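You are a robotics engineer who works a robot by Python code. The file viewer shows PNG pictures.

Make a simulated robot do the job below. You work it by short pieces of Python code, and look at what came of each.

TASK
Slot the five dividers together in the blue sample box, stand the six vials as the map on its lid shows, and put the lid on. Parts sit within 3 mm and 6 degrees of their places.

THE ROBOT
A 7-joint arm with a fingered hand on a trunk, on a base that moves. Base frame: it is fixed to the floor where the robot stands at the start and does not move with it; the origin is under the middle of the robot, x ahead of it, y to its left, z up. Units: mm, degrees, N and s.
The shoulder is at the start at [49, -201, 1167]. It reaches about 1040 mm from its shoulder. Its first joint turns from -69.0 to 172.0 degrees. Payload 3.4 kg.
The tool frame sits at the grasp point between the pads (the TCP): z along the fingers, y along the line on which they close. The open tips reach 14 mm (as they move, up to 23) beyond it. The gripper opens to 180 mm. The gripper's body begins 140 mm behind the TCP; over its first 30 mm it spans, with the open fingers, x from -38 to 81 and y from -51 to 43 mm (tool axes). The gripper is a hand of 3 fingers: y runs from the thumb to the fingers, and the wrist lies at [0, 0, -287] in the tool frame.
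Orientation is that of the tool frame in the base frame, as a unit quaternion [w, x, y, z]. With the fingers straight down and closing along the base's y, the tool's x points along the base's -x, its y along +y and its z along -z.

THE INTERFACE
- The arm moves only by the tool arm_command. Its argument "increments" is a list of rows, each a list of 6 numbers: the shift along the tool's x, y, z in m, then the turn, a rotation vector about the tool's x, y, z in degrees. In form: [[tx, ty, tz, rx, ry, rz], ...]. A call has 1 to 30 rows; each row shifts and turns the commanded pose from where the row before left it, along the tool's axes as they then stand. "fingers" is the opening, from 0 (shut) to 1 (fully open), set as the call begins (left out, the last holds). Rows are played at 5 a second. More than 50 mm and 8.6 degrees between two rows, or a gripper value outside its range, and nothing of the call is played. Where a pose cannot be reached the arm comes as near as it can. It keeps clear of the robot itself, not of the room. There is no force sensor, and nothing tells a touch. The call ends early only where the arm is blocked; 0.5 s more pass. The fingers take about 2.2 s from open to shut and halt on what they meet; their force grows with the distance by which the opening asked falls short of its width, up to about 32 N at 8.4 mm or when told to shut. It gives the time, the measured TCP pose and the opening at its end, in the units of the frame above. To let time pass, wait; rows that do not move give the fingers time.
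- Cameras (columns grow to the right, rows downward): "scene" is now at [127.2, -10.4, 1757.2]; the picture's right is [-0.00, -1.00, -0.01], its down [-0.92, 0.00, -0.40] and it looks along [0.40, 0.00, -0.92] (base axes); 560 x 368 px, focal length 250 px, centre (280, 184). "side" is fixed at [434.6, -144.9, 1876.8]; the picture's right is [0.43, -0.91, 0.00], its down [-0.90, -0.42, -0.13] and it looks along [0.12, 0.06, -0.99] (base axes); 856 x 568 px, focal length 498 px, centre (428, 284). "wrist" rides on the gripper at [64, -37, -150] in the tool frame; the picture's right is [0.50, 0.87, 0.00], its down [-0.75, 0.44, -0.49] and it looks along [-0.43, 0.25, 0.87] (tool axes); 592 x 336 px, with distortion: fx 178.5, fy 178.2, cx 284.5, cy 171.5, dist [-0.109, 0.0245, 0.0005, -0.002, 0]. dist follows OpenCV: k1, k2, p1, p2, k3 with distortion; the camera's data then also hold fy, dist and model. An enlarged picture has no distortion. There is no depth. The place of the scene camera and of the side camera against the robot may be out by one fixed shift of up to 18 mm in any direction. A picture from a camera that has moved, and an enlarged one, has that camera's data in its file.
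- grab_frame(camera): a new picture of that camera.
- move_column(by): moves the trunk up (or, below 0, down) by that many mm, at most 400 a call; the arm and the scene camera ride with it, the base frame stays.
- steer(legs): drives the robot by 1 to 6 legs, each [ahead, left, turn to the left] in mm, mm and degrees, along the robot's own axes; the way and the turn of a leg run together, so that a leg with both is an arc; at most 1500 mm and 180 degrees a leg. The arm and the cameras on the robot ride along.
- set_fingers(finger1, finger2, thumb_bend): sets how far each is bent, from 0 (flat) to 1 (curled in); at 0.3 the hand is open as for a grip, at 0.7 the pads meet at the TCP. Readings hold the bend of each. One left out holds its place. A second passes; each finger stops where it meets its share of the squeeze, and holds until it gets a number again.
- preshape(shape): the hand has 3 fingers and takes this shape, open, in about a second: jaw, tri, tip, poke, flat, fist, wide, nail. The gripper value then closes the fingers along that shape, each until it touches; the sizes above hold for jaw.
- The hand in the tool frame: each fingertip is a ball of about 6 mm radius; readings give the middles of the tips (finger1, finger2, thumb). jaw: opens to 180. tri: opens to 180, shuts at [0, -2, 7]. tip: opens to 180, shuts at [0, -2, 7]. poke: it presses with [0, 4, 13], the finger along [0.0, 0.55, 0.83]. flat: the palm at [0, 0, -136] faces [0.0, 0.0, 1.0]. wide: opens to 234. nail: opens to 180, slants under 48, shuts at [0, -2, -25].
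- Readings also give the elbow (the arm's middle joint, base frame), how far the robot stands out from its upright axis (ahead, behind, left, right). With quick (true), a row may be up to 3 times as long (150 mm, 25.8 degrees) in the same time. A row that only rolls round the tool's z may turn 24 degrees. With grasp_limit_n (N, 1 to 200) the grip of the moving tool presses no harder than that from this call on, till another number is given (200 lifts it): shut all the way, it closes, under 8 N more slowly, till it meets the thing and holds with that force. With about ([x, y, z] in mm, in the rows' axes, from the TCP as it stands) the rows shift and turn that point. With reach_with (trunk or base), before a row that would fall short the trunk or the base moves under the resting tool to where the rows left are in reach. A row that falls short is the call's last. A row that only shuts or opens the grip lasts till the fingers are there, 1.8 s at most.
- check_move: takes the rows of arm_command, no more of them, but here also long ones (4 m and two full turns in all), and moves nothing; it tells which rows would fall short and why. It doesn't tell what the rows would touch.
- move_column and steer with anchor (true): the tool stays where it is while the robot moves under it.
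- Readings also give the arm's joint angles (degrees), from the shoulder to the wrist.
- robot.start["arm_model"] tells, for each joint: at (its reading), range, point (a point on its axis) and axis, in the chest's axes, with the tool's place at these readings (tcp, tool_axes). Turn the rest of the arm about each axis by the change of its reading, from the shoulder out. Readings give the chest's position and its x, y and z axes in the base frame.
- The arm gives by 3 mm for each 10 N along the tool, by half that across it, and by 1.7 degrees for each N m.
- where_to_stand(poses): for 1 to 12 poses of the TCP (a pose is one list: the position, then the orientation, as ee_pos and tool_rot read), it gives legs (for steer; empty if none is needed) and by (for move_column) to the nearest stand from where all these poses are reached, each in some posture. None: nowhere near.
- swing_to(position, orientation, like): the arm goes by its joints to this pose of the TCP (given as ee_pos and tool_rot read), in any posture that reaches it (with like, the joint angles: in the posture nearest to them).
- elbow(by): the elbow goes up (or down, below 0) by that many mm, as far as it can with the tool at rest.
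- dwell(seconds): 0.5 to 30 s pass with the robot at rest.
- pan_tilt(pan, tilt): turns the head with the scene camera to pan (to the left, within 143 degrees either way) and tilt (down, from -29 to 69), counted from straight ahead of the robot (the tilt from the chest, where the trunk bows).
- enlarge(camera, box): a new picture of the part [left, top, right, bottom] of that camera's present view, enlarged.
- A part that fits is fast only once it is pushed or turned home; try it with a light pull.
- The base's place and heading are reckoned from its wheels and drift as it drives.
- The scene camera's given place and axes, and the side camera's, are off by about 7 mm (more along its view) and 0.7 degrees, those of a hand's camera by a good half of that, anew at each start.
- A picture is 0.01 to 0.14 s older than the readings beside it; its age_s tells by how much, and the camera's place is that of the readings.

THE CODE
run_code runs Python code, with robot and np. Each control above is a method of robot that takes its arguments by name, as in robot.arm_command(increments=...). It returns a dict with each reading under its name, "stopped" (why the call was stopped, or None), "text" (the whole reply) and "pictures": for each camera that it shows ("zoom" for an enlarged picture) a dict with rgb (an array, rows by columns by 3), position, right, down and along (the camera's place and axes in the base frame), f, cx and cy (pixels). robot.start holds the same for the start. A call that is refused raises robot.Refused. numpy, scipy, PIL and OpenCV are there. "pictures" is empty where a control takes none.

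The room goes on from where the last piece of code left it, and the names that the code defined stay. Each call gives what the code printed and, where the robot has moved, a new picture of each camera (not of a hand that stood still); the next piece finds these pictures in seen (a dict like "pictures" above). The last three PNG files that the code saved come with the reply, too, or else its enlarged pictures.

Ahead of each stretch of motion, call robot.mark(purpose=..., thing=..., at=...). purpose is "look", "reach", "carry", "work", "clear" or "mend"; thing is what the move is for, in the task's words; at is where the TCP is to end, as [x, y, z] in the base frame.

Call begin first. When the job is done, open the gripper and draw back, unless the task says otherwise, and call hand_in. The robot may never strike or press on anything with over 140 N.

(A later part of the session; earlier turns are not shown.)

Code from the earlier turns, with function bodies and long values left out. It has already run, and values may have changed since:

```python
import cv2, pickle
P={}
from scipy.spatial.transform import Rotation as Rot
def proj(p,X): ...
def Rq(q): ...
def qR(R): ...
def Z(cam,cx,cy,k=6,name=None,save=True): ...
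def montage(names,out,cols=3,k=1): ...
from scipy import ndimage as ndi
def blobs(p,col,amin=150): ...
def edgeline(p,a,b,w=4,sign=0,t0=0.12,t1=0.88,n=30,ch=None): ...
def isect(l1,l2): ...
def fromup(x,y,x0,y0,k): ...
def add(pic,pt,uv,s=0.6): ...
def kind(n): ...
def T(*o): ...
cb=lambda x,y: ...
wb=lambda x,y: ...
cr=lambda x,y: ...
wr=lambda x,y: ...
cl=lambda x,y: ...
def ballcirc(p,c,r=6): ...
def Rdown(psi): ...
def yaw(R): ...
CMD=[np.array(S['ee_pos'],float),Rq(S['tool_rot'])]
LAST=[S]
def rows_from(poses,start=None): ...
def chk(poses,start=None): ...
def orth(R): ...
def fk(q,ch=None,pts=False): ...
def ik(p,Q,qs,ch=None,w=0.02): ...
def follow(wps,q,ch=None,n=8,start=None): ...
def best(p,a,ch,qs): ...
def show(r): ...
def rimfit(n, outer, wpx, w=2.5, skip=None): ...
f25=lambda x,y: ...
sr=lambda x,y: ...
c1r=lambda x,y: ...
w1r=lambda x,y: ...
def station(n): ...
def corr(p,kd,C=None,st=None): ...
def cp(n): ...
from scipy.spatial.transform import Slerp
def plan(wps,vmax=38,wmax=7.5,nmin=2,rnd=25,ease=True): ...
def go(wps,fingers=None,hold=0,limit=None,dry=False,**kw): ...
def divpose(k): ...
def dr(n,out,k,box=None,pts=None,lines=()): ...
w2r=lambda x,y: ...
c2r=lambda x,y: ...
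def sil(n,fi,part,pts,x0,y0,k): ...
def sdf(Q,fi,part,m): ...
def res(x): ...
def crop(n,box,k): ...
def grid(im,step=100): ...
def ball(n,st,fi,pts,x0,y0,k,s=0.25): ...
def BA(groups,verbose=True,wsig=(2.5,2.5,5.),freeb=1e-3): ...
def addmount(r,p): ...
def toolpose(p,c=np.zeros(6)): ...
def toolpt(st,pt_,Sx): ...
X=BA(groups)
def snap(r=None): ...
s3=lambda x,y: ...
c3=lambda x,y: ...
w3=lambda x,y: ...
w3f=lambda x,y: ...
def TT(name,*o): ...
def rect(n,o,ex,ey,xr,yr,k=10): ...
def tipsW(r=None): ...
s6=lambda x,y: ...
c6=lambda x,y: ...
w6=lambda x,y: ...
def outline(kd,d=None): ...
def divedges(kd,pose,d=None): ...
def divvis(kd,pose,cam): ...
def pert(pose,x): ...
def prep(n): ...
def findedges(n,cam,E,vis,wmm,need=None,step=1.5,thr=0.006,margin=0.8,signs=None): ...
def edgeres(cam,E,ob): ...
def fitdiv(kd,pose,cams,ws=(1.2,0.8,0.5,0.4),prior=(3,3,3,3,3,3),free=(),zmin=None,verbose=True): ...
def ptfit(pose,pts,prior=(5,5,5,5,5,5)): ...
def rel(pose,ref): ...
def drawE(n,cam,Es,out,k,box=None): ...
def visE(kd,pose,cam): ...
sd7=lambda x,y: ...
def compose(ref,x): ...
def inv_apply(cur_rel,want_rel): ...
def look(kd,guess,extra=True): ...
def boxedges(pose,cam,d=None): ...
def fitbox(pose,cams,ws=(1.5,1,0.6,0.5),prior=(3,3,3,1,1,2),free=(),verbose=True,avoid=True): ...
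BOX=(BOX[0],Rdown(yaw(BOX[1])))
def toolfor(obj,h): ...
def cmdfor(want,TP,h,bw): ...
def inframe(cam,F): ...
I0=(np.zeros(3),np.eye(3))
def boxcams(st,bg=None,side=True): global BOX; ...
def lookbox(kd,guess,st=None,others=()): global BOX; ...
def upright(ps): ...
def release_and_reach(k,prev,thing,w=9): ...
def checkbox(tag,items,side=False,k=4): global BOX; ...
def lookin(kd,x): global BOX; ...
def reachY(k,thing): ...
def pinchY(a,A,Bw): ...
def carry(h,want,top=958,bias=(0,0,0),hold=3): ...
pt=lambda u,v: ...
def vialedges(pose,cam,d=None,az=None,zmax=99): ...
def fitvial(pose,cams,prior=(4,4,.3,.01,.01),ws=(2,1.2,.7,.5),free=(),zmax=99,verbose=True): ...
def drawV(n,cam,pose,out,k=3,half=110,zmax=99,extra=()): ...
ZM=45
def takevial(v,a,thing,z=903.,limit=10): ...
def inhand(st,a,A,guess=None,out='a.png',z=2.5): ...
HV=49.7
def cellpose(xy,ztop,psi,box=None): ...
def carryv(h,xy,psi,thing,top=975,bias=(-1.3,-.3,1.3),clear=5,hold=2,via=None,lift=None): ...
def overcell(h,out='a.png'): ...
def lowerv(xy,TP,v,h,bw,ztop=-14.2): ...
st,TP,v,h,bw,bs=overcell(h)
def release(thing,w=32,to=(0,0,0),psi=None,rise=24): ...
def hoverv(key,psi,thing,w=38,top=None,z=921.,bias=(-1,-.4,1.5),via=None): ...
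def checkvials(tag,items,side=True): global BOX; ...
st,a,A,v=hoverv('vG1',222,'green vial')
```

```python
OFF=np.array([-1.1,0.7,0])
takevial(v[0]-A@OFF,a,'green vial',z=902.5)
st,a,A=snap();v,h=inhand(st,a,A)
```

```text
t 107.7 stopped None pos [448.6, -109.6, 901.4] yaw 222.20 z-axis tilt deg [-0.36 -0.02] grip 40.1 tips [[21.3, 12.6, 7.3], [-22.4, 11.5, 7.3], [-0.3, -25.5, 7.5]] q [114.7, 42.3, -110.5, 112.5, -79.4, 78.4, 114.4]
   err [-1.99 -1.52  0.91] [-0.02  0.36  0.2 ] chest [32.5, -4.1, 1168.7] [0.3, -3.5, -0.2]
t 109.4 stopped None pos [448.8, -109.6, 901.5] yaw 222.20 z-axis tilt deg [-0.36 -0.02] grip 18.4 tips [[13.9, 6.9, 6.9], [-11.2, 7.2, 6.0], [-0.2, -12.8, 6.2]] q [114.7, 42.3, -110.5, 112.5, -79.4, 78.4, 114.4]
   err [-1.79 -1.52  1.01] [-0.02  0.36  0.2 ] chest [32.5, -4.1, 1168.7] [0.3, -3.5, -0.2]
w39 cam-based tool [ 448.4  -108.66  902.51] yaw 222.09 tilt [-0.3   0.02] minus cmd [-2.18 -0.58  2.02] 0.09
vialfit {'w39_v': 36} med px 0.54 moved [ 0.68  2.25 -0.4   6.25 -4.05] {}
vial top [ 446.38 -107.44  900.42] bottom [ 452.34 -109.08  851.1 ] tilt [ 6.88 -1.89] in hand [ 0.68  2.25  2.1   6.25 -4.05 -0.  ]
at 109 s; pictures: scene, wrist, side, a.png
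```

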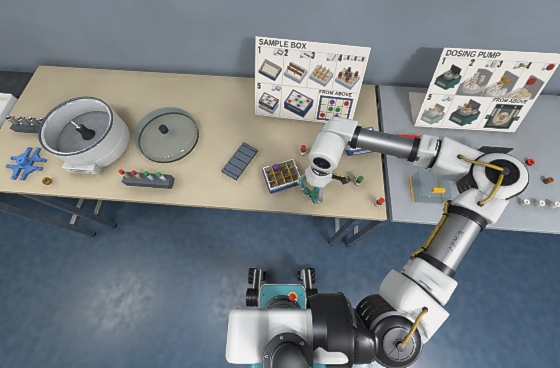

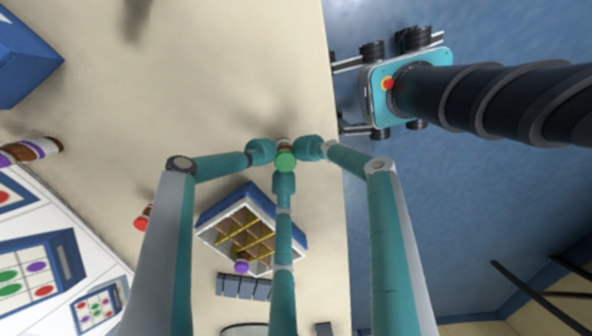

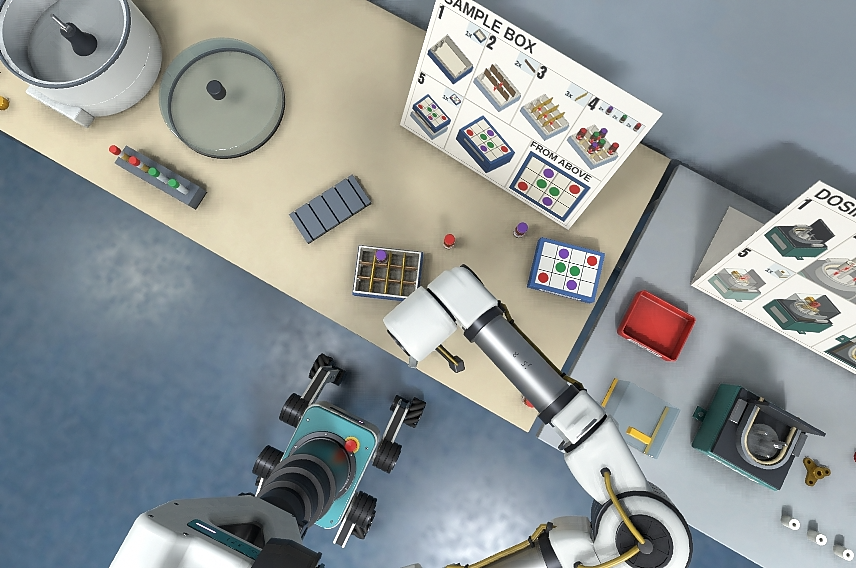

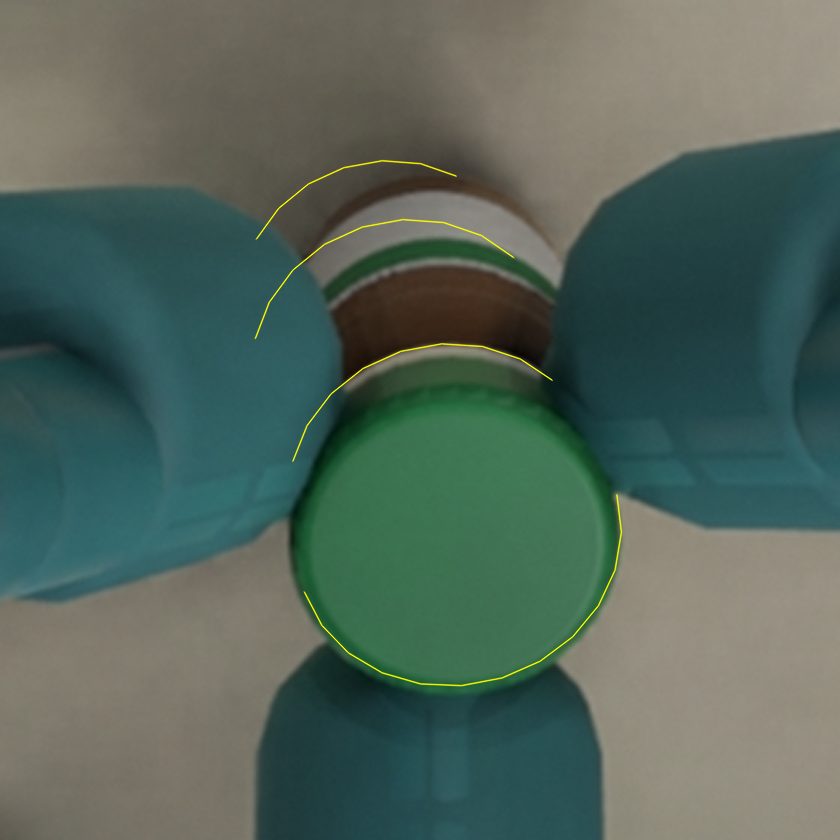

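```python
from scipy.optimize import minimize
def coarsev(g,n,cam,zmax=ZM):
    """signed-gradient search for the vial's pose"""
    im,m=prep(n);gray=im.mean(2);teal=ndi.binary_dilation(m['teal']&(cv2.cvtColor(P[n]['rgb'],cv2.COLOR_RGB2HSV)[...,0]>82),iterations=2)
    G=[ndi.gaussian_filter(im,(2,2,0),order=o) for o in((0,1,0),(1,0,0))]
    def score(x):
        E,vis,_=vialedges(pert(g,np.r_[x[:2],0,x[2:],0]),cam['position'],zmax=zmax);k=np.arange(len(E))[vis];E=E[vis]
        pa,pb=proj(cam,E[:,0]),proj(cam,E[:,1]);d=pb-pa;d/=np.linalg.norm(d,axis=1)[:,None];q=(pa+pb)/2
        iy=np.clip(np.round(q[:,1]).astype(int),0,im.shape[0]-1);ix=np.clip(np.round(q[:,0]).astype(int),0,im.shape[1]-1)
        gg=G[0][iy,ix]*-d[:,1:2]+G[1][iy,ix]*d[:,0:1];mean=gg.mean(1);mag=np.linalg.norm(gg,axis=1)/1.7
        # normal points inward; white ring and label are brighter inside, the stripe darker inside
        s=np.where(k<12,mag,np.where(k<20,mean,np.where(k<28,-mean,mean)))
        s=np.where((k>=12)&teal[iy,ix],0,s);return np.minimum(s,.02).sum()
    bst=max(((score([x,y,0,0]),x,y) for x in np.arange(-4,4.1,.5) for y in np.arange(-4,4.1,.5)));x0=np.array([*bst[1:],0,0])
    for it in range(2):
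        b=max(((score([*x0[:2],p,q]),p,q) for p in np.arange(-8,8.1,.8) for q in np.arange(-8,8.1,.8)));x0[2:]=b[1:]
        b=max(((score([x0[0]+x,x0[1]+y,*x0[2:]]),x,y) for x in np.arange(-1.5,1.6,.25) for y in np.arange(-1.5,1.6,.25)));x0[:2]+=b[1:]
    print('coarse',x0,b[0]);return pert(g,np.r_[x0[:2],0,x0[2:],0])
def inhand(st,a,A,z=None,out='a.png'):
    uv=proj(cp(st+'_full'),a+A[:,2]*20)[0]
    if st+'_v' not in P: Z('wrist',uv[0],uv[1],5,st+'_v',False)
    c=cp(st+'_v');g=coarsev((a+A[:,2]*(1.8 if z is None else z),A),st+'_v',c)
    v,_=fitvial(g,{st+'_v':c},prior=(2,2,.4,4,4),ws=(.7,.5,.4),zmax=ZM)
    drawV(st+'_v',c,v,out,2.5,140,zmax=ZM)
    h=rel(v,(a,A));b=v[0]+v[1][:,2]*49.7
    print('vial top',v[0],'bottom',b,'tilt',np.degrees(v[1][:2,2]),'in hand',h)
    return v,h
v,h=inhand(st,a,A)
```

```text
coarse [-2.75  3.5   0.8  -0.  ] 0.3730563214913299
vialfit {'w39_v': 33} med px 0.22 moved [-0.11 -0.56 -0.03 -1.   -0.13] {}
vial top [ 448.55 -104.55  900.75] bottom [ 448.26 -104.33  851.05] tilt [-0.34  0.26] in hand [-2.86  2.94  1.76 -0.2  -0.13 -0.  ]
at 109 s; pictures: a.png
```

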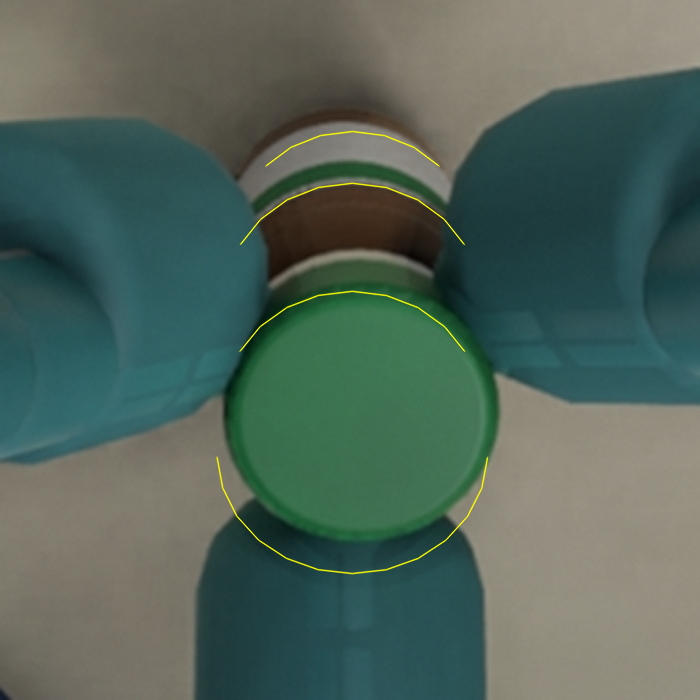

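```python
def coarsev(g,n,cam,zmax=ZM):
    im,m=prep(n);hsv=cv2.cvtColor(cv2.GaussianBlur(P[n]['rgb'],(0,0),.8),cv2.COLOR_RGB2HSV);m['teal']=m['teal']&(hsv[...,0]>83);teal=ndi.binary_dilation(m['teal'],iterations=2)
    G=[ndi.gaussian_filter(im,(1.6,1.6,0),order=o) for o in((0,1,0),(1,0,0))]
    def score(x):
        ps=pert(g,np.r_[x[:5],0]);E,vis,_=vialedges(ps,cam['position'],zmax=zmax);k=np.arange(len(E))[vis];E=E[vis]
        M=E.mean(1);ax=ps[0]+np.outer((M-ps[0])@ps[1][:,2],ps[1][:,2]);q=proj(cam,M);nn=proj(cam,ax)-q;nn/=np.linalg.norm(nn,axis=1)[:,None]
        iy=np.clip(np.round(q[:,1]).astype(int),0,im.shape[0]-1);ix=np.clip(np.round(q[:,0]).astype(int),0,im.shape[1]-1)
        gg=G[0][iy,ix]*nn[:,0:1]+G[1][iy,ix]*nn[:,1:2];mean=gg.mean(1);mag=np.linalg.norm(gg,axis=1)/1.7
        s=np.where(k<12,1.5*mag,np.where(k<20,mean,np.where(k<28,-mean,mean)))
        s=np.where((k>=12)&teal[iy,ix],0,s);return np.minimum(s,.03).sum()
    res=[]
    for x in np.arange(-4,4.1,.5):
        for y in np.arange(-4,4.1,.5): res.append((score([x,y,0,0,0]),x,y))
    out=[]
    for _,x,y in sorted(res)[::-1][:4]:
        x0=np.array([x,y,0,0,0.])
        for it in range(2):
            b=max(((score([*x0[:3],p,q]),p,q) for p in np.arange(-8,8.1,.8) for q in np.arange(-8,8.1,.8)));x0[3:]=b[1:]
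            b=max(((score([x0[0]+x,x0[1]+y,x0[2]+z,*x0[3:]]),x,y,z) for x in np.arange(-1,1.1,.33) for y in np.arange(-1,1.1,.33) for z in(-1,0,1)));x0[:3]+=b[1:]
        out.append((b[0],*x0))
    b=max(out);print('coarse',np.array(b));return pert(g,np.r_[b[1:],0])
def inhand(st,a,A,g=None,out='a.png'):
    uv=proj(cp(st+'_full'),a+A[:,2]*20)[0]
    if st+'_v' not in P: Z('wrist',uv[0],uv[1],5,st+'_v',False)
    c=cp(st+'_v');g=coarsev(g or (a+A[:,2]*1.0,A),st+'_v',c)
    v,_=fitvial(g,{st+'_v':c},prior=(2,2,2,4,4),ws=(.7,.5,.4),zmax=ZM)
    drawV(st+'_v',c,v,out,2.5,140,zmax=ZM)
    h=rel(v,(a,A));b=v[0]+v[1][:,2]*49.7
    print('vial top',v[0],'bottom',b,'tilt',np.degrees(v[1][:2,2]),'in hand',h)
    return v,h
v,h=inhand(st,a,A)
```

```text
coarse [ 0.88  0.81  1.48  0.   -0.   -4.  ]
vialfit {'w39_v': 48} med px 0.05 moved [ 0.87 -0.42 -1.75 -0.7  -1.01] {}
vial top [ 446.36 -109.08  903.21] bottom [ 448.92 -105.7   853.69] tilt [2.95 3.9 ] in hand [ 1.8   1.06 -0.69 -0.7  -5.01 -0.02]
at 109 s; pictures: a.png
```

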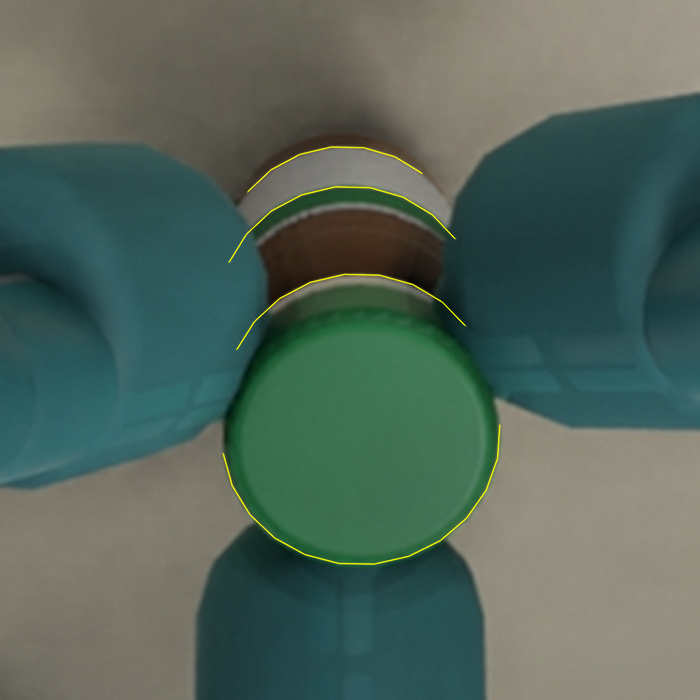

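```python
def overcell(h,out='a.png',inside=False):
    st,a,A=snap();g=compose((a,A),h)
    uv=proj(cp(st+'_full'),a+A[:,2]*20)[0];Z('wrist',uv[0],uv[1],5,st+'_v',False);c=cp(st+'_v')
    if not inside: g=coarsev(g,st+'_v',c)
    else: m=prep(st+'_v')[1];m['teal']&=cv2.cvtColor(cv2.GaussianBlur(c['rgb'],(0,0),.8),cv2.COLOR_RGB2HSV)[...,0]>83
    zm=35 if inside else ZM
    v,_=fitvial(g,{st+'_v':c},prior=(2,2,1.5,3,3),ws=(1,.7,.5,.4) if inside else (.7,.5,.4),zmax=zm);h2=rel(v,(a,A));drawV(st+'_v',c,v,'c.png',2,120,zmax=zm)
    cams,bs,bw=boxcams(st)
    t=rel(v,bw);ax=bw[1].T@v[1][:,2];b=t[:3]+ax*HV
    print('in hand',h2,'\nin box: top',t[:3],'bottom',b,'lean',np.degrees(ax[:2]))
    c=cp(st+'_b');E,vis=boxedges(bw,c['position']);E2,vis2,_=vialedges(v,c['position'],zmax=zm)
    drawE(st+'_b',c,[E[vis],E2[vis2]],out,1.6)
    c=cams['sc'+st[1:]+'_b'];vb=(t[:3],bw[1].T@v[1]);E2,vis2,_=vialedges(vb,c['position'],zmax=zm)
    drawE('',c,[E2[vis2]],'b.png',2.6,(140,20,420,290))
    return st,(a,A),v,h2,bw,bs
carryv(h,(-15,0),229,'green vial',top=968,bias=(-2,-.4,1.8))
st,TP,v,h,bw,bs=overcell(h)
```

```text
t 112.2 stopped None pos [529.6, 18.8, 941.7] yaw 229.06 z-axis tilt deg [-2.91 -4.1 ] grip 18.4 tips [[12.8, 8.1, 6.8], [-11.2, 7.2, 6.0], [-0.2, -12.8, 6.2]] q [114.1, 17.3, -107.5, 84.2, -70.5, 85.8, 103.5]
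   err [-0.04  0.01 -0.83] [0.14 0.16 0.09] chest [34.4, -2.6, 1168.9] [0.3, -3.6, -0.2]
w40 cam-based tool [527.72  18.23 944.01] yaw 229.08 tilt [-2.88 -4.18] minus cmd [-1.92 -0.56  1.48] 0.13
coarse [ 0.8  -0.52  0.31  1.   -0.   -0.  ]
vialfit {'w40_v': 46} med px 0.16 moved [ 0.47 -0.29 -0.74 -0.42 -0.25] {}
boxfit {'sc40_b': 414} med px 0.13 moved [ 0.02 -0.02  0.    0.   -0.    0.01] {}
boxfit {'w40_b': 344} med px 0.15 moved [ 1.    1.02 -0.27  0.04 -0.05 -0.03] {}
in hand [ 1.73  1.08 -0.44 -1.12 -5.26 -0.04] 
in box: top [-15.93  -1.1  -53.84] bottom [-16.4   -0.97  -4.14] lean [-0.54  0.15]
at 112 s; pictures: scene, wrist, side, c.png, a.png, b.png
```

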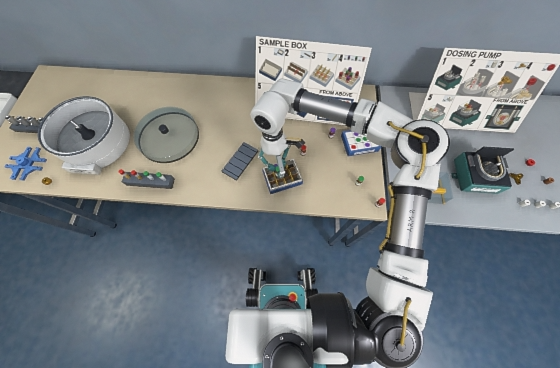

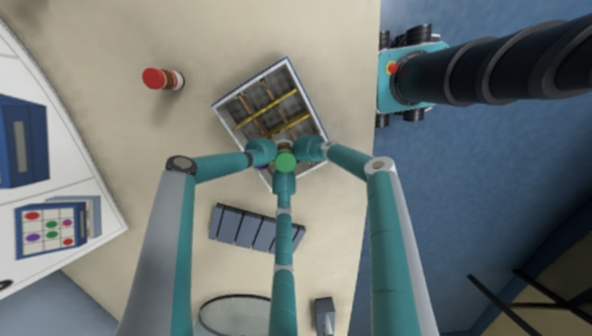

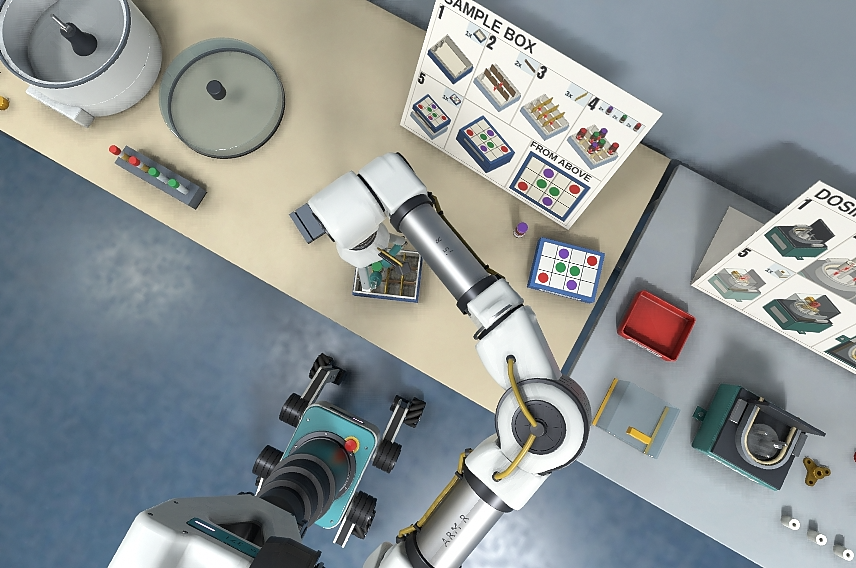

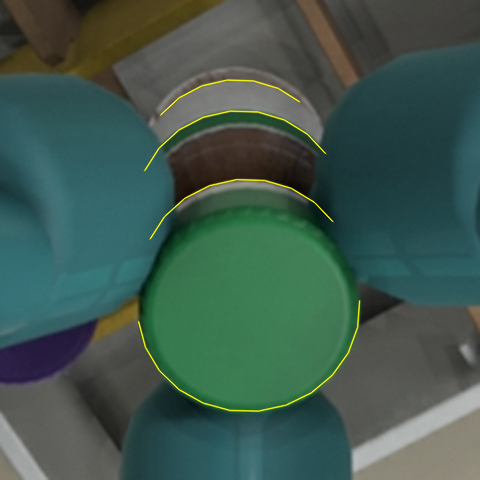

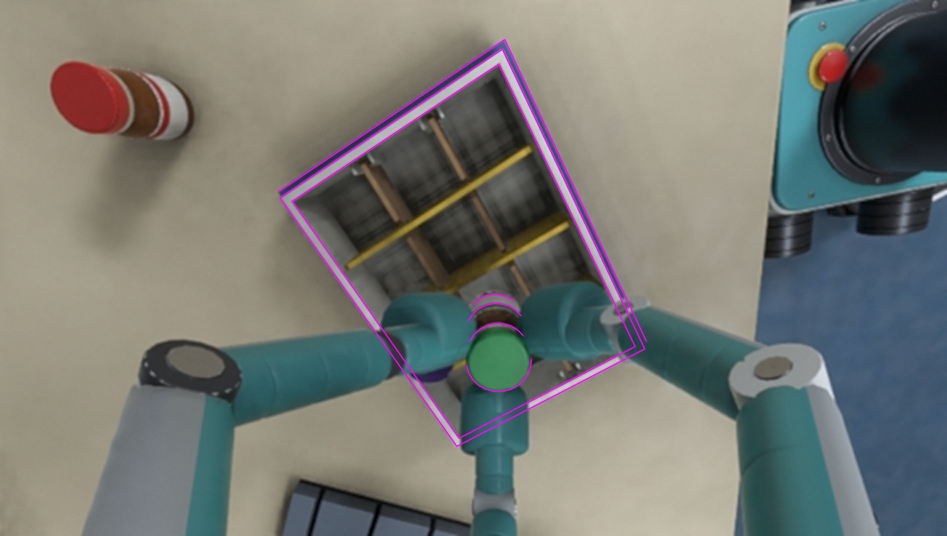

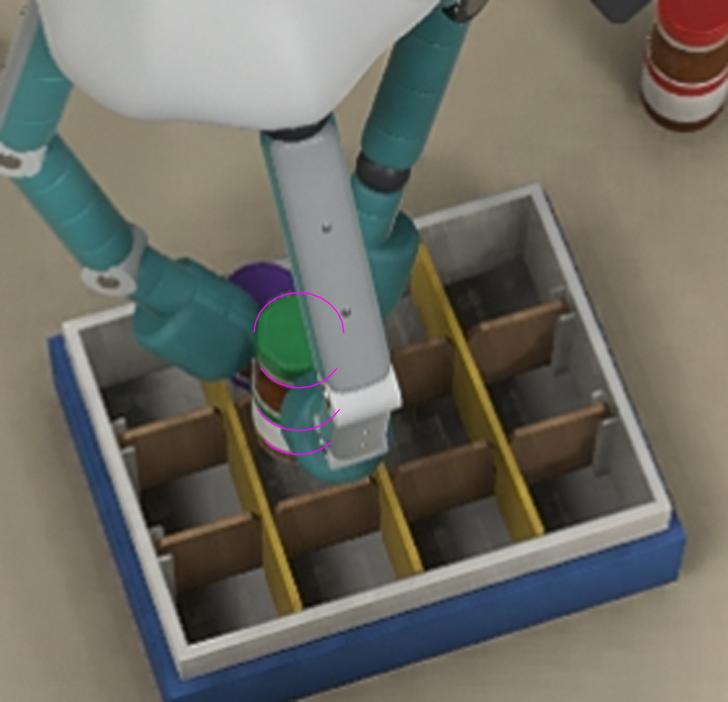

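```python
lowerv((-14.8,0.4),TP,v,h,bw,ztop=-13.8)
st,TP,v,h,bw,bs=overcell(h,inside=True)
```

```text
t 114.1 stopped None pos [526.6, 18.8, 903.1] yaw 229.03 z-axis tilt deg [-2.52 -4.67] grip 18.4 tips [[12.8, 8.1, 6.8], [-11.2, 7.2, 6.0], [-0.2, -12.8, 6.2]] q [111.4, 17.1, -109.1, 85.4, -73.4, 82.7, 104.9]
   err [-2.01  1.53  0.6 ] [0.09 0.06 0.12] chest [34.2, -2.8, 1169.0] [0.3, -3.5, -0.2]
w41 cam-based tool [528.08  16.44 905.01] yaw 228.99 tilt [-2.28 -4.62] minus cmd [-0.53 -0.83  2.52] 0.10
vialfit {'w41_v': 32} med px 0.15 moved [ 0.06 -0.05 -0.43 -0.46  0.08] {}
boxfit {'sc41_b': 423} med px 0.14 moved [ 0.01 -0.01  0.    0.   -0.   -0.  ] {}
boxfit {'w41_b': 338} med px 0.14 moved [ 1.85 -0.59 -0.96  0.38 -0.19 -0.01] {}
in hand [ 1.83  1.02 -0.86 -1.58 -5.18 -0.06] 
in box: top [-14.89   0.71 -14.53] bottom [-15.02   1.02  35.17] lean [-0.15  0.35]
at 114 s; pictures: scene, wrist, side, c.png, a.png, b.png
```

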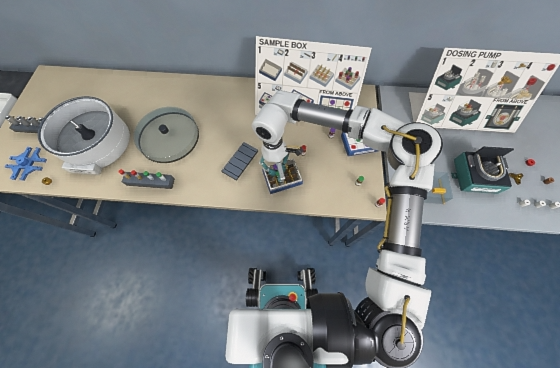

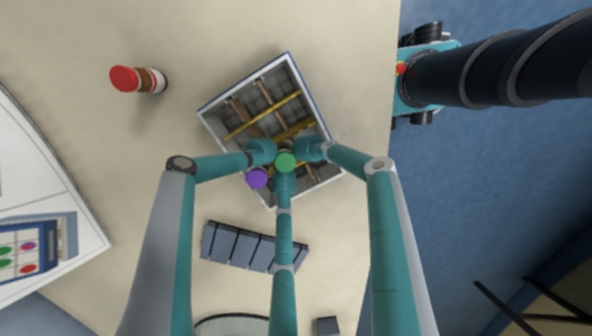

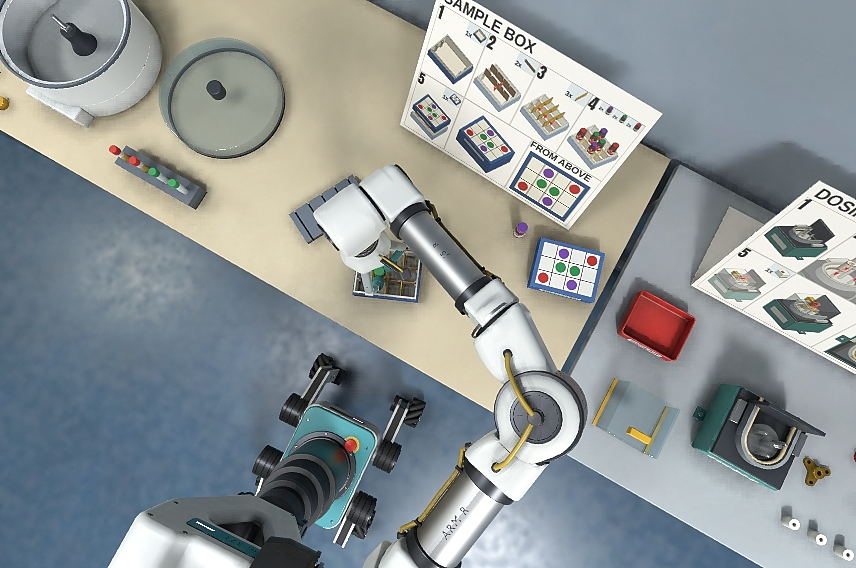

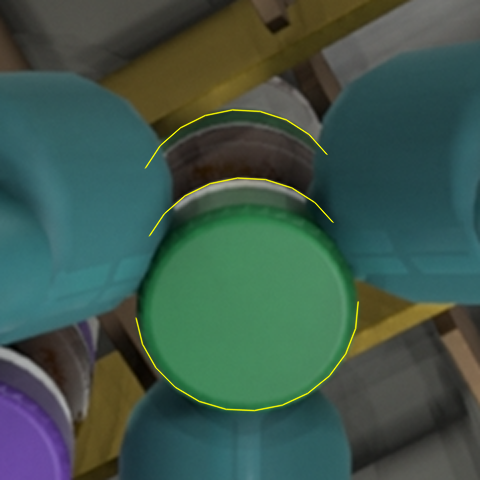

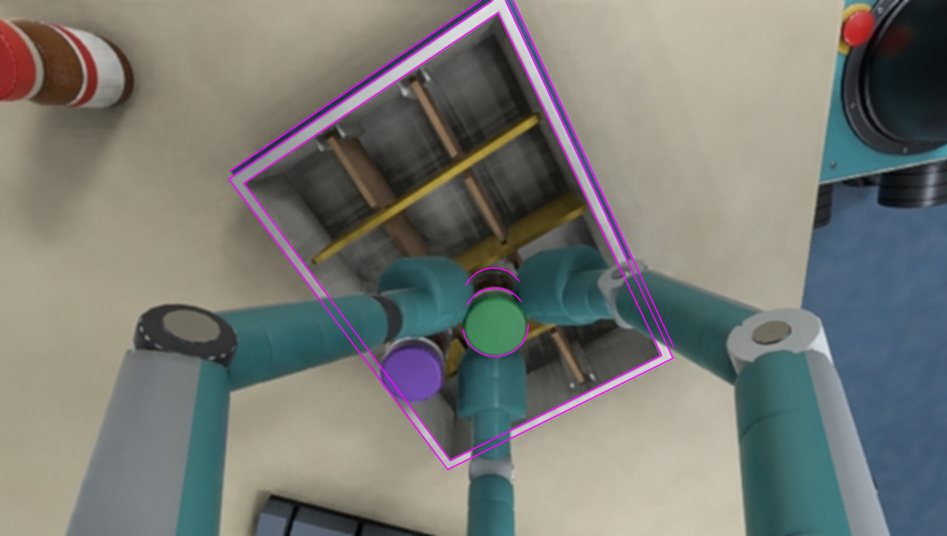

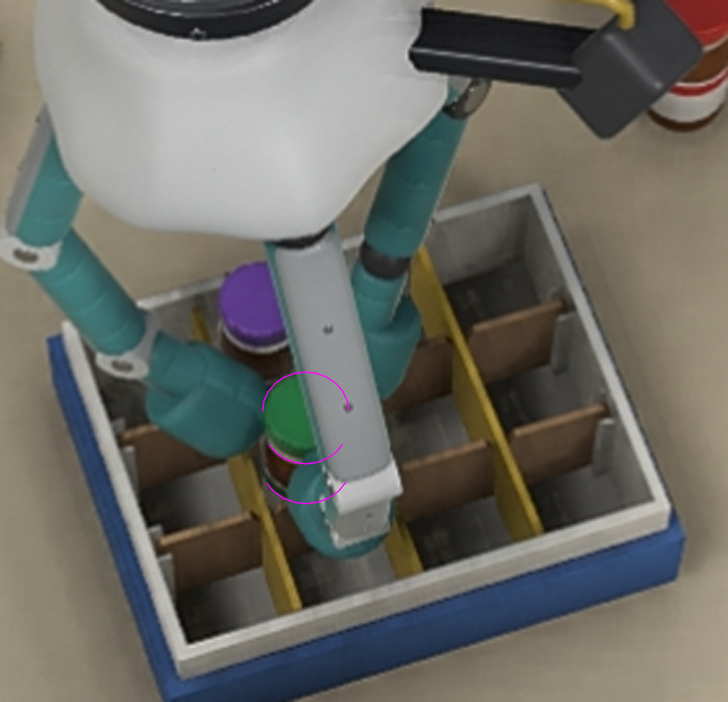

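```python
release('green vial',34,to=(0,-4,3),psi=228,rise=26)
st,a,A,v=hoverv('vG2',212,'green vial',top=945,bias=(-1.6,-.3,1.5))
checkvials('42',[(-15,-30),(-15,0)])
```

```text
t 117.0 stopped None pos [528.0, 14.0, 931.0] yaw 228.01 z-axis tilt deg [0.16 0.2 ] grip 36.1 tips [[19.9, 10.3, 6.8], [-21.2, 12.2, 5.9], [0.3, -22.2, 6.6]] q [113.3, 22.0, -106.6, 90.1, -73.6, 80.3, 106.4]
   err [-0.61  0.73 -0.5 ] [ 0.2  -0.16  0.01] chest [34.1, -2.0, 1168.3] [0.3, -3.6, -0.2]
t 119.6 stopped None pos [508.6, -290.6, 920.1] yaw 211.80 z-axis tilt deg [-0.17  0.19] grip 39.6 tips [[22.3, 13.3, 7.0], [-22.0, 12.2, 6.4], [-0.1, -25.3, 7.3]] q [118.7, 62.0, -113.8, 101.6, -80.2, 84.9, 95.1]
   err [-1.31  0.51 -0.9 ] [ 0.19  0.17 -0.2 ] chest [32.5, -5.6, 1168.2] [0.3, -3.5, -0.2]
w42 cam-based tool [ 508.26 -291.98  920.61] yaw 211.89 tilt [-0.07  0.22] minus cmd [-1.65 -0.88 -0.39] -0.11
vialfit {'w42_v': 68} med px 0.13 moved [-0.11 -0.35  1.03  0.   -0.  ] {}
vial [ 508.59 -291.64  899.47] minus hand [  0.33   0.34 -21.14]
(-15, -30) top [-15.68 -31.1  -14.03] off [-0.68 -1.1 ]
(-15, 0) top [-14.88   0.72 -13.91] off [0.12 0.72]
box [530.51   3.56 890.46] 288.7838710075667
at 120 s; pictures: scene, wrist, side, a.png, b.png, c.png
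```

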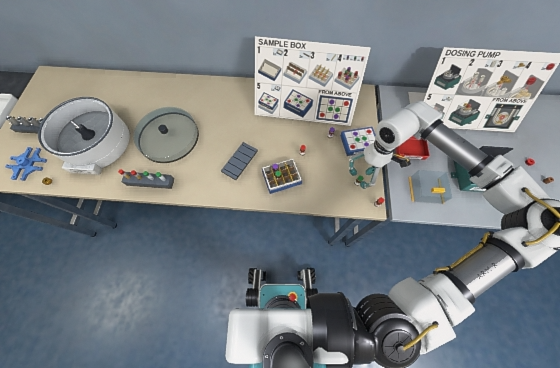

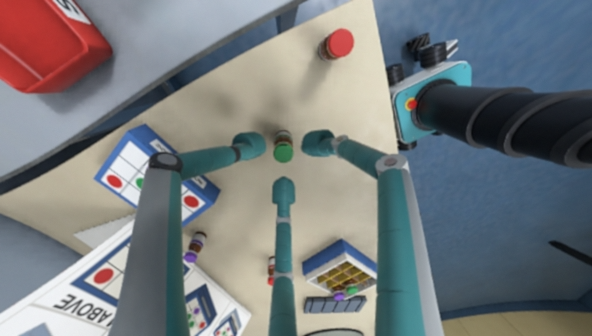

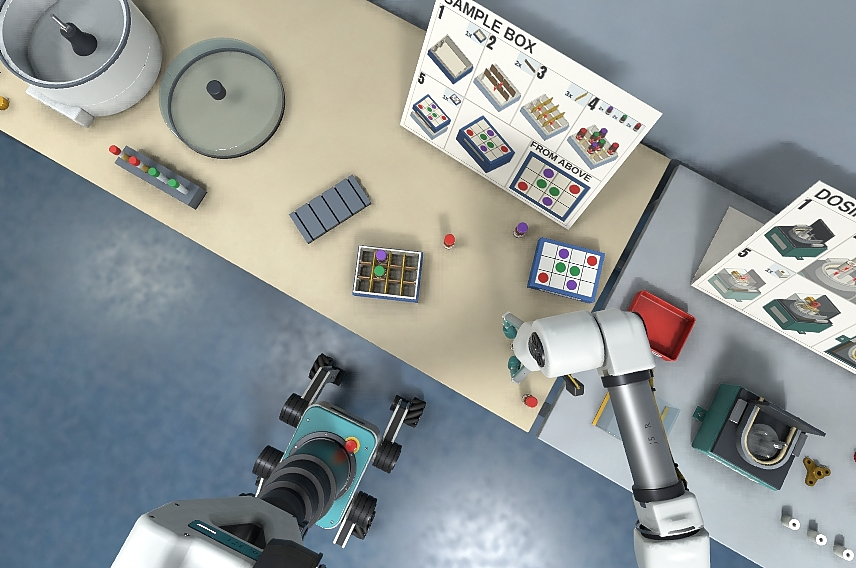

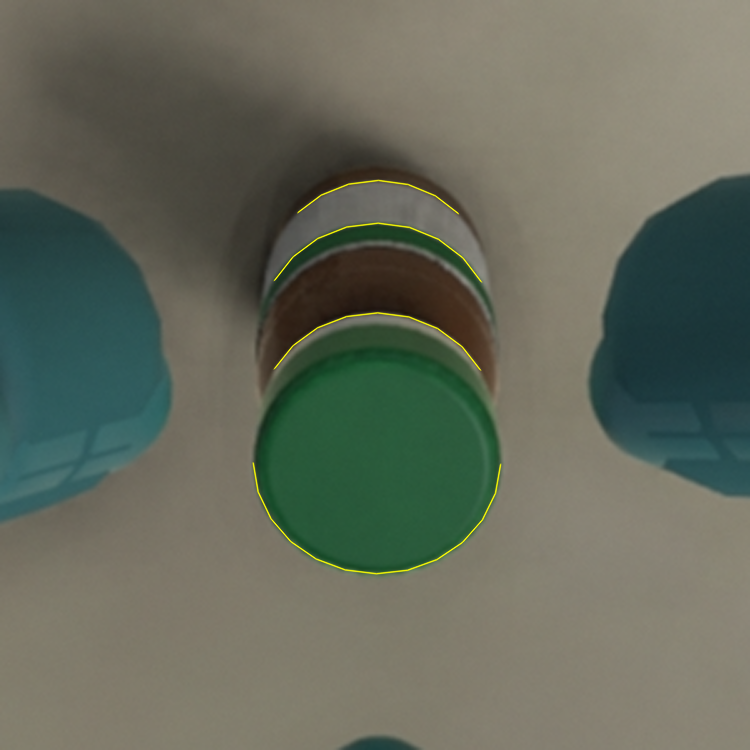

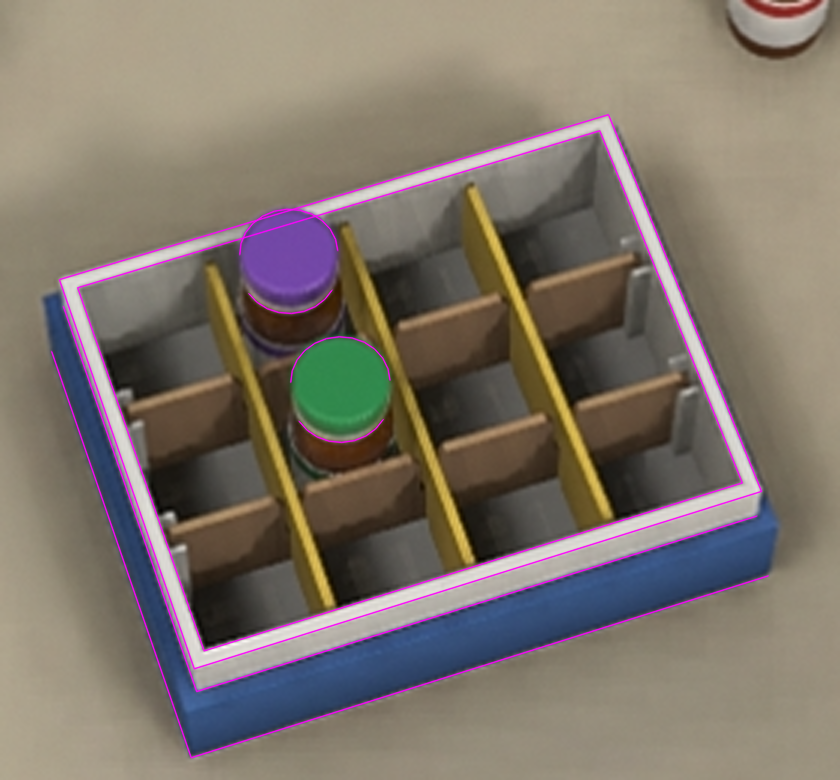

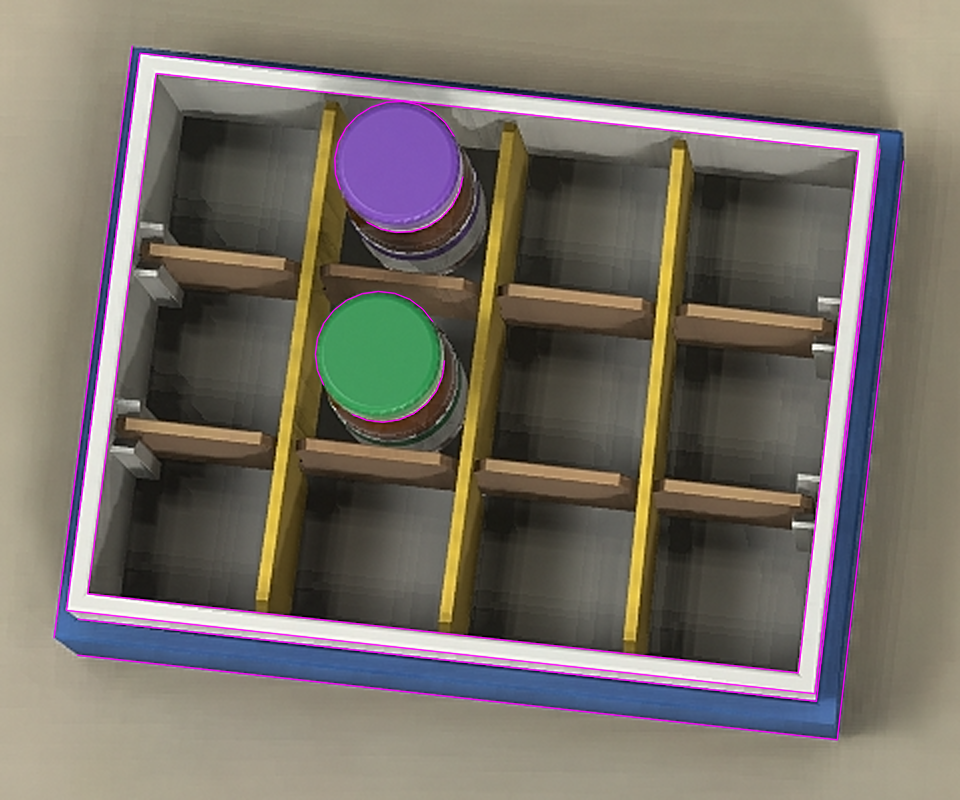

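```python
def takevial(v,a,thing,dz=3.5,limit=12,w=0):
    g=CMD[0]+(v+[0,0,dz]-a);R=CMD[1]
    robot.mark(purpose='reach',thing=thing,at=[float(q) for q in g])
    go([(g,R)],vmax=16,hold=1)
    r=robot.arm_command(increments=[[0]*6]*3,fingers=w/180,grasp_limit_n=limit);show(r)
takevial(v[0],a,'green vial',limit=16,w=16.5)
st,a,A=snap();v,h=inhand(st,a,A)
```

```text
t 121.0 stopped None pos [508.4, -291.2, 904.3] yaw 211.80 z-axis tilt deg [-0.17  0.19] grip 39.6 tips [[22.3, 13.3, 7.0], [-22.0, 12.2, 6.4], [-0.1, -25.3, 7.3]] q [117.0, 62.0, -114.2, 101.8, -81.3, 83.2, 95.4]
   err [-1.84 -0.43  0.94] [ 0.19  0.17 -0.2 ] chest [32.6, -5.4, 1168.3] [0.3, -3.5, -0.2]
t 122.6 stopped None pos [508.3, -291.3, 904.7] yaw 211.80 z-axis tilt deg [-0.17  0.19] grip 24.5 tips [[10.1, 6.6, 5.8], [-11.0, 7.1, 5.7], [-0.3, -14.0, 4.9]] q [117.0, 62.0, -114.1, 101.8, -81.3, 83.3, 95.4]
   err [-1.94 -0.53  1.34] [ 0.19  0.17 -0.2 ] chest [32.6, -5.4, 1168.3] [0.3, -3.5, -0.2]
w43 cam-based tool [ 509.63 -291.12  905.97] yaw 211.84 tilt [-0.02  0.26] minus cmd [-0.62 -0.35  2.61] -0.16
coarse [ 0.9   0.98 -0.69  1.   -0.   -1.6 ]
vialfit {'w43_v': 53} med px 0.05 moved [-0.42 -0.02 -0.01  0.42  0.47] {}
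vial top [ 509.52 -292.01  903.99] bottom [ 510.53 -291.57  854.3 ] tilt [1.16 0.5 ] in hand [ 0.56 -0.71  1.98  0.42 -1.13  0.01]
at 123 s; pictures: scene, wrist, side, a.png
```

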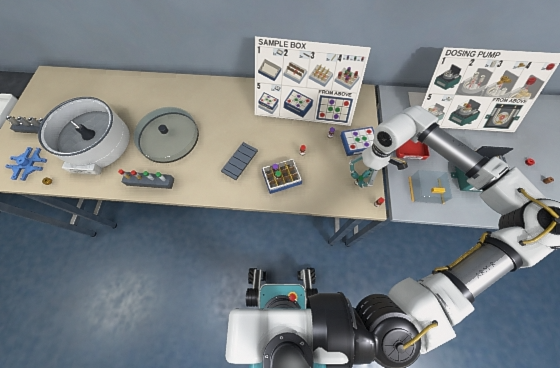

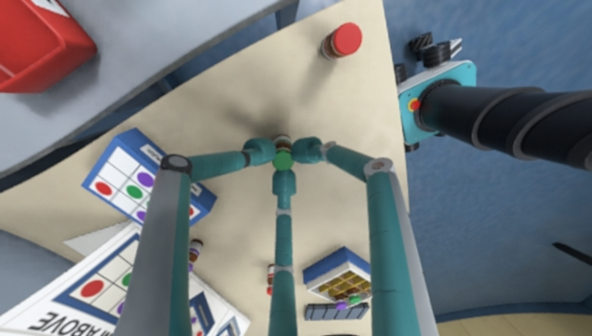

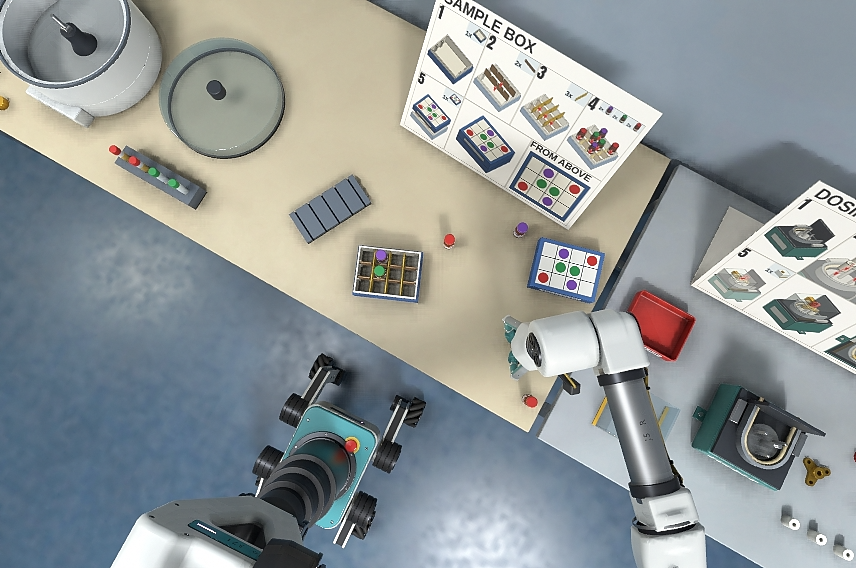

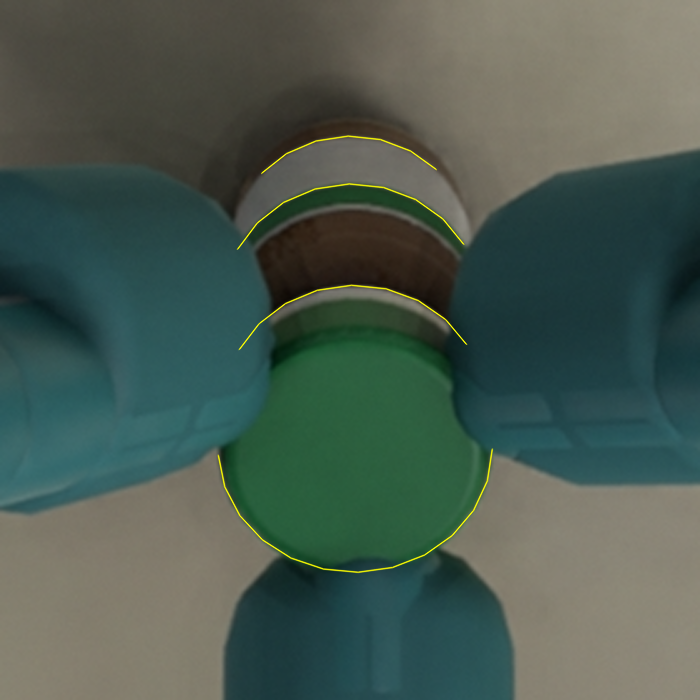

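```python
uv=proj(cp('sc42_b') if False else corr(seen['scene'],'scene'),v[0]+[0,0,-20])[0];Z('scene',uv[0],uv[1],10,'sc43_v',False)
drawV('sc43_v',cp('sc43_v'),v,'b.png',3,150,zmax=ZM,extra=[ballcirc(cp('sc43_v'),t) for t in tipsW()])
uv=proj(corr(seen['side'],'side'),v[0]+[0,0,-20])[0];Z('side',uv[0],uv[1],10,'sd43_v',False)
drawV('sd43_v',cp('sd43_v'),v,'c.png',2,200,zmax=ZM,extra=[ballcirc(cp('sd43_v'),t) for t in tipsW()])
print(LAST[0]['text'])
for i in range(3):
    p=robot.grab_frame(camera='wrist');print(toolpose(p['pictures']['wrist'])[0],p.get('grip_width'),p.get('fingertips'))
```

```text
time: 122.6
ee_pos: [508.3, -291.3, 904.7]
tool_rot: [-0.001, -0.274, 0.962, 0.002]
grip_width: 24.5
shape: jaw
bend: [0.67, 0.67, 0.65]
fingertips: [[10.1, 6.6, 5.8], [-11.0, 7.1, 5.7], [-0.3, -14.0, 4.9]]
joint angles: [117.0, 62.0, -114.1, 101.8, -81.3, 83.3, 95.4]
elbow: [243.7, -527.2, 1229.5]
joints allow a turn about the tool's z of: [80.0, -260.0]
trunk travel left (down, up): [-275.0, 267.0]
robot x, y, heading: [0.3, -3.5, -0.2]
stands out: [599.0, 255.0, 237.0, 613.0]
chest position: [32.6, -5.4, 1168.3]
chest axes: [[0.9951, 0.0005, -0.0985], [0.0, 1.0, 0.0052], [0.0985, -0.0052, 0.9951]]
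head pan, tilt: [-0.1, 66.4]
[ 509.63 -291.12  905.97] None None
[ 509.63 -291.12  905.97] None None
[ 509.63 -291.12  905.97] None None
at 123 s; pictures: b.png, c.png
```

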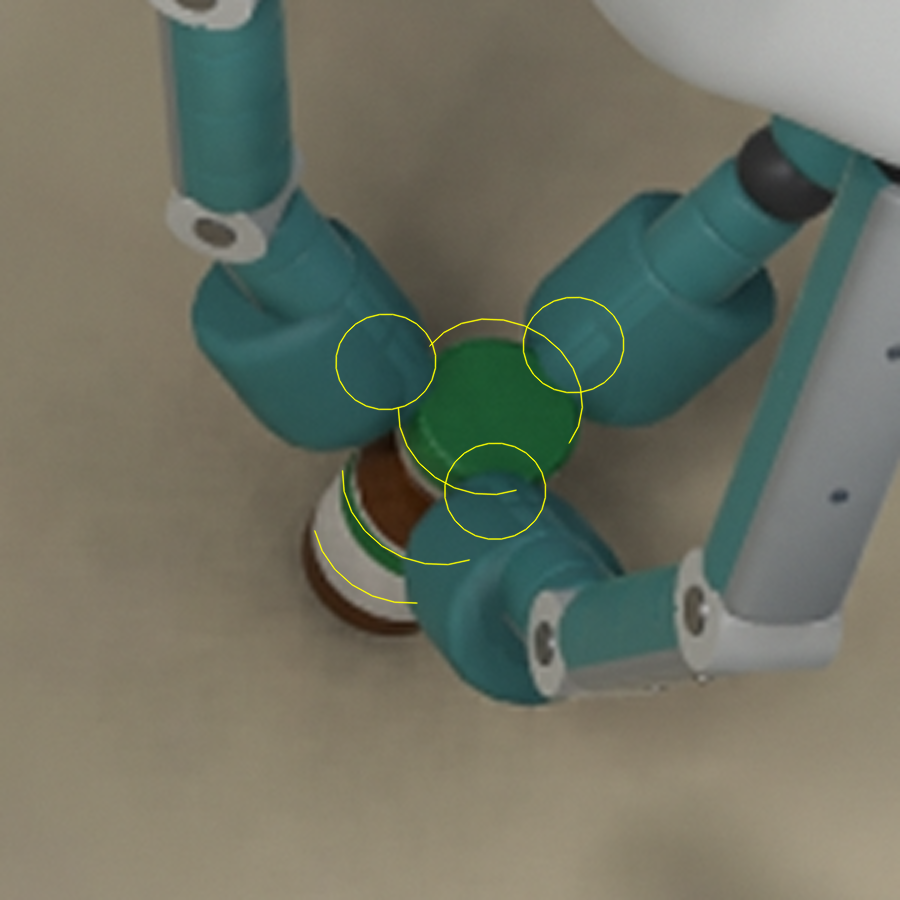

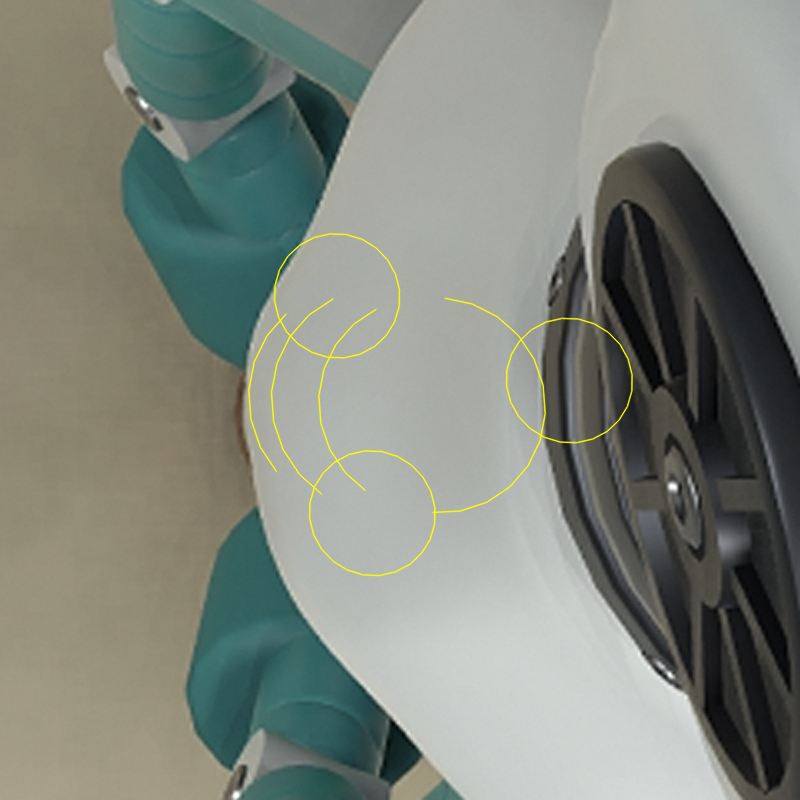

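```python
g,R=toolfor(cellpose((15,0),-14,199),h)
robot.mark(purpose='carry',thing='green vial',at=[float(q) for q in g])
go([(CMD[0]+[0,0,6],CMD[1])],vmax=4,hold=1)
st,a,A=snap();v,h=inhand(st,a,A,g=compose((a,A),h))
```

```text
t 123.5 stopped None pos [508.8, -291.1, 910.0] yaw 211.80 z-axis tilt deg [-0.17  0.19] grip 23.8 tips [[12.1, 6.3, 5.5], [-11.0, 6.8, 6.1], [-0.1, -15.1, 4.7]] q [117.5, 62.0, -113.8, 101.8, -81.0, 83.9, 95.3]
   err [-1.44 -0.33  0.64] [ 0.19  0.17 -0.2 ] chest [32.6, -5.4, 1168.3] [0.3, -3.5, -0.2]
w44 cam-based tool [ 508.72 -292.09  910.83] yaw 211.87 tilt [-0.01  0.3 ] minus cmd [-1.52 -1.32  1.47] -0.13
coarse [ 0.92  0.48 -0.19  0.   -0.   -0.  ]
vialfit {'w44_v': 53} med px 0.06 moved [-0.43  0.    0.11  0.18  0.44] {}
vial top [ 508.68 -293.16  908.74] bottom [ 509.46 -293.02  859.05] tilt [0.89 0.16] in hand [ 0.61 -0.9   2.08  0.6  -0.69  0.01]
at 123 s; pictures: scene, wrist, side, a.png
```

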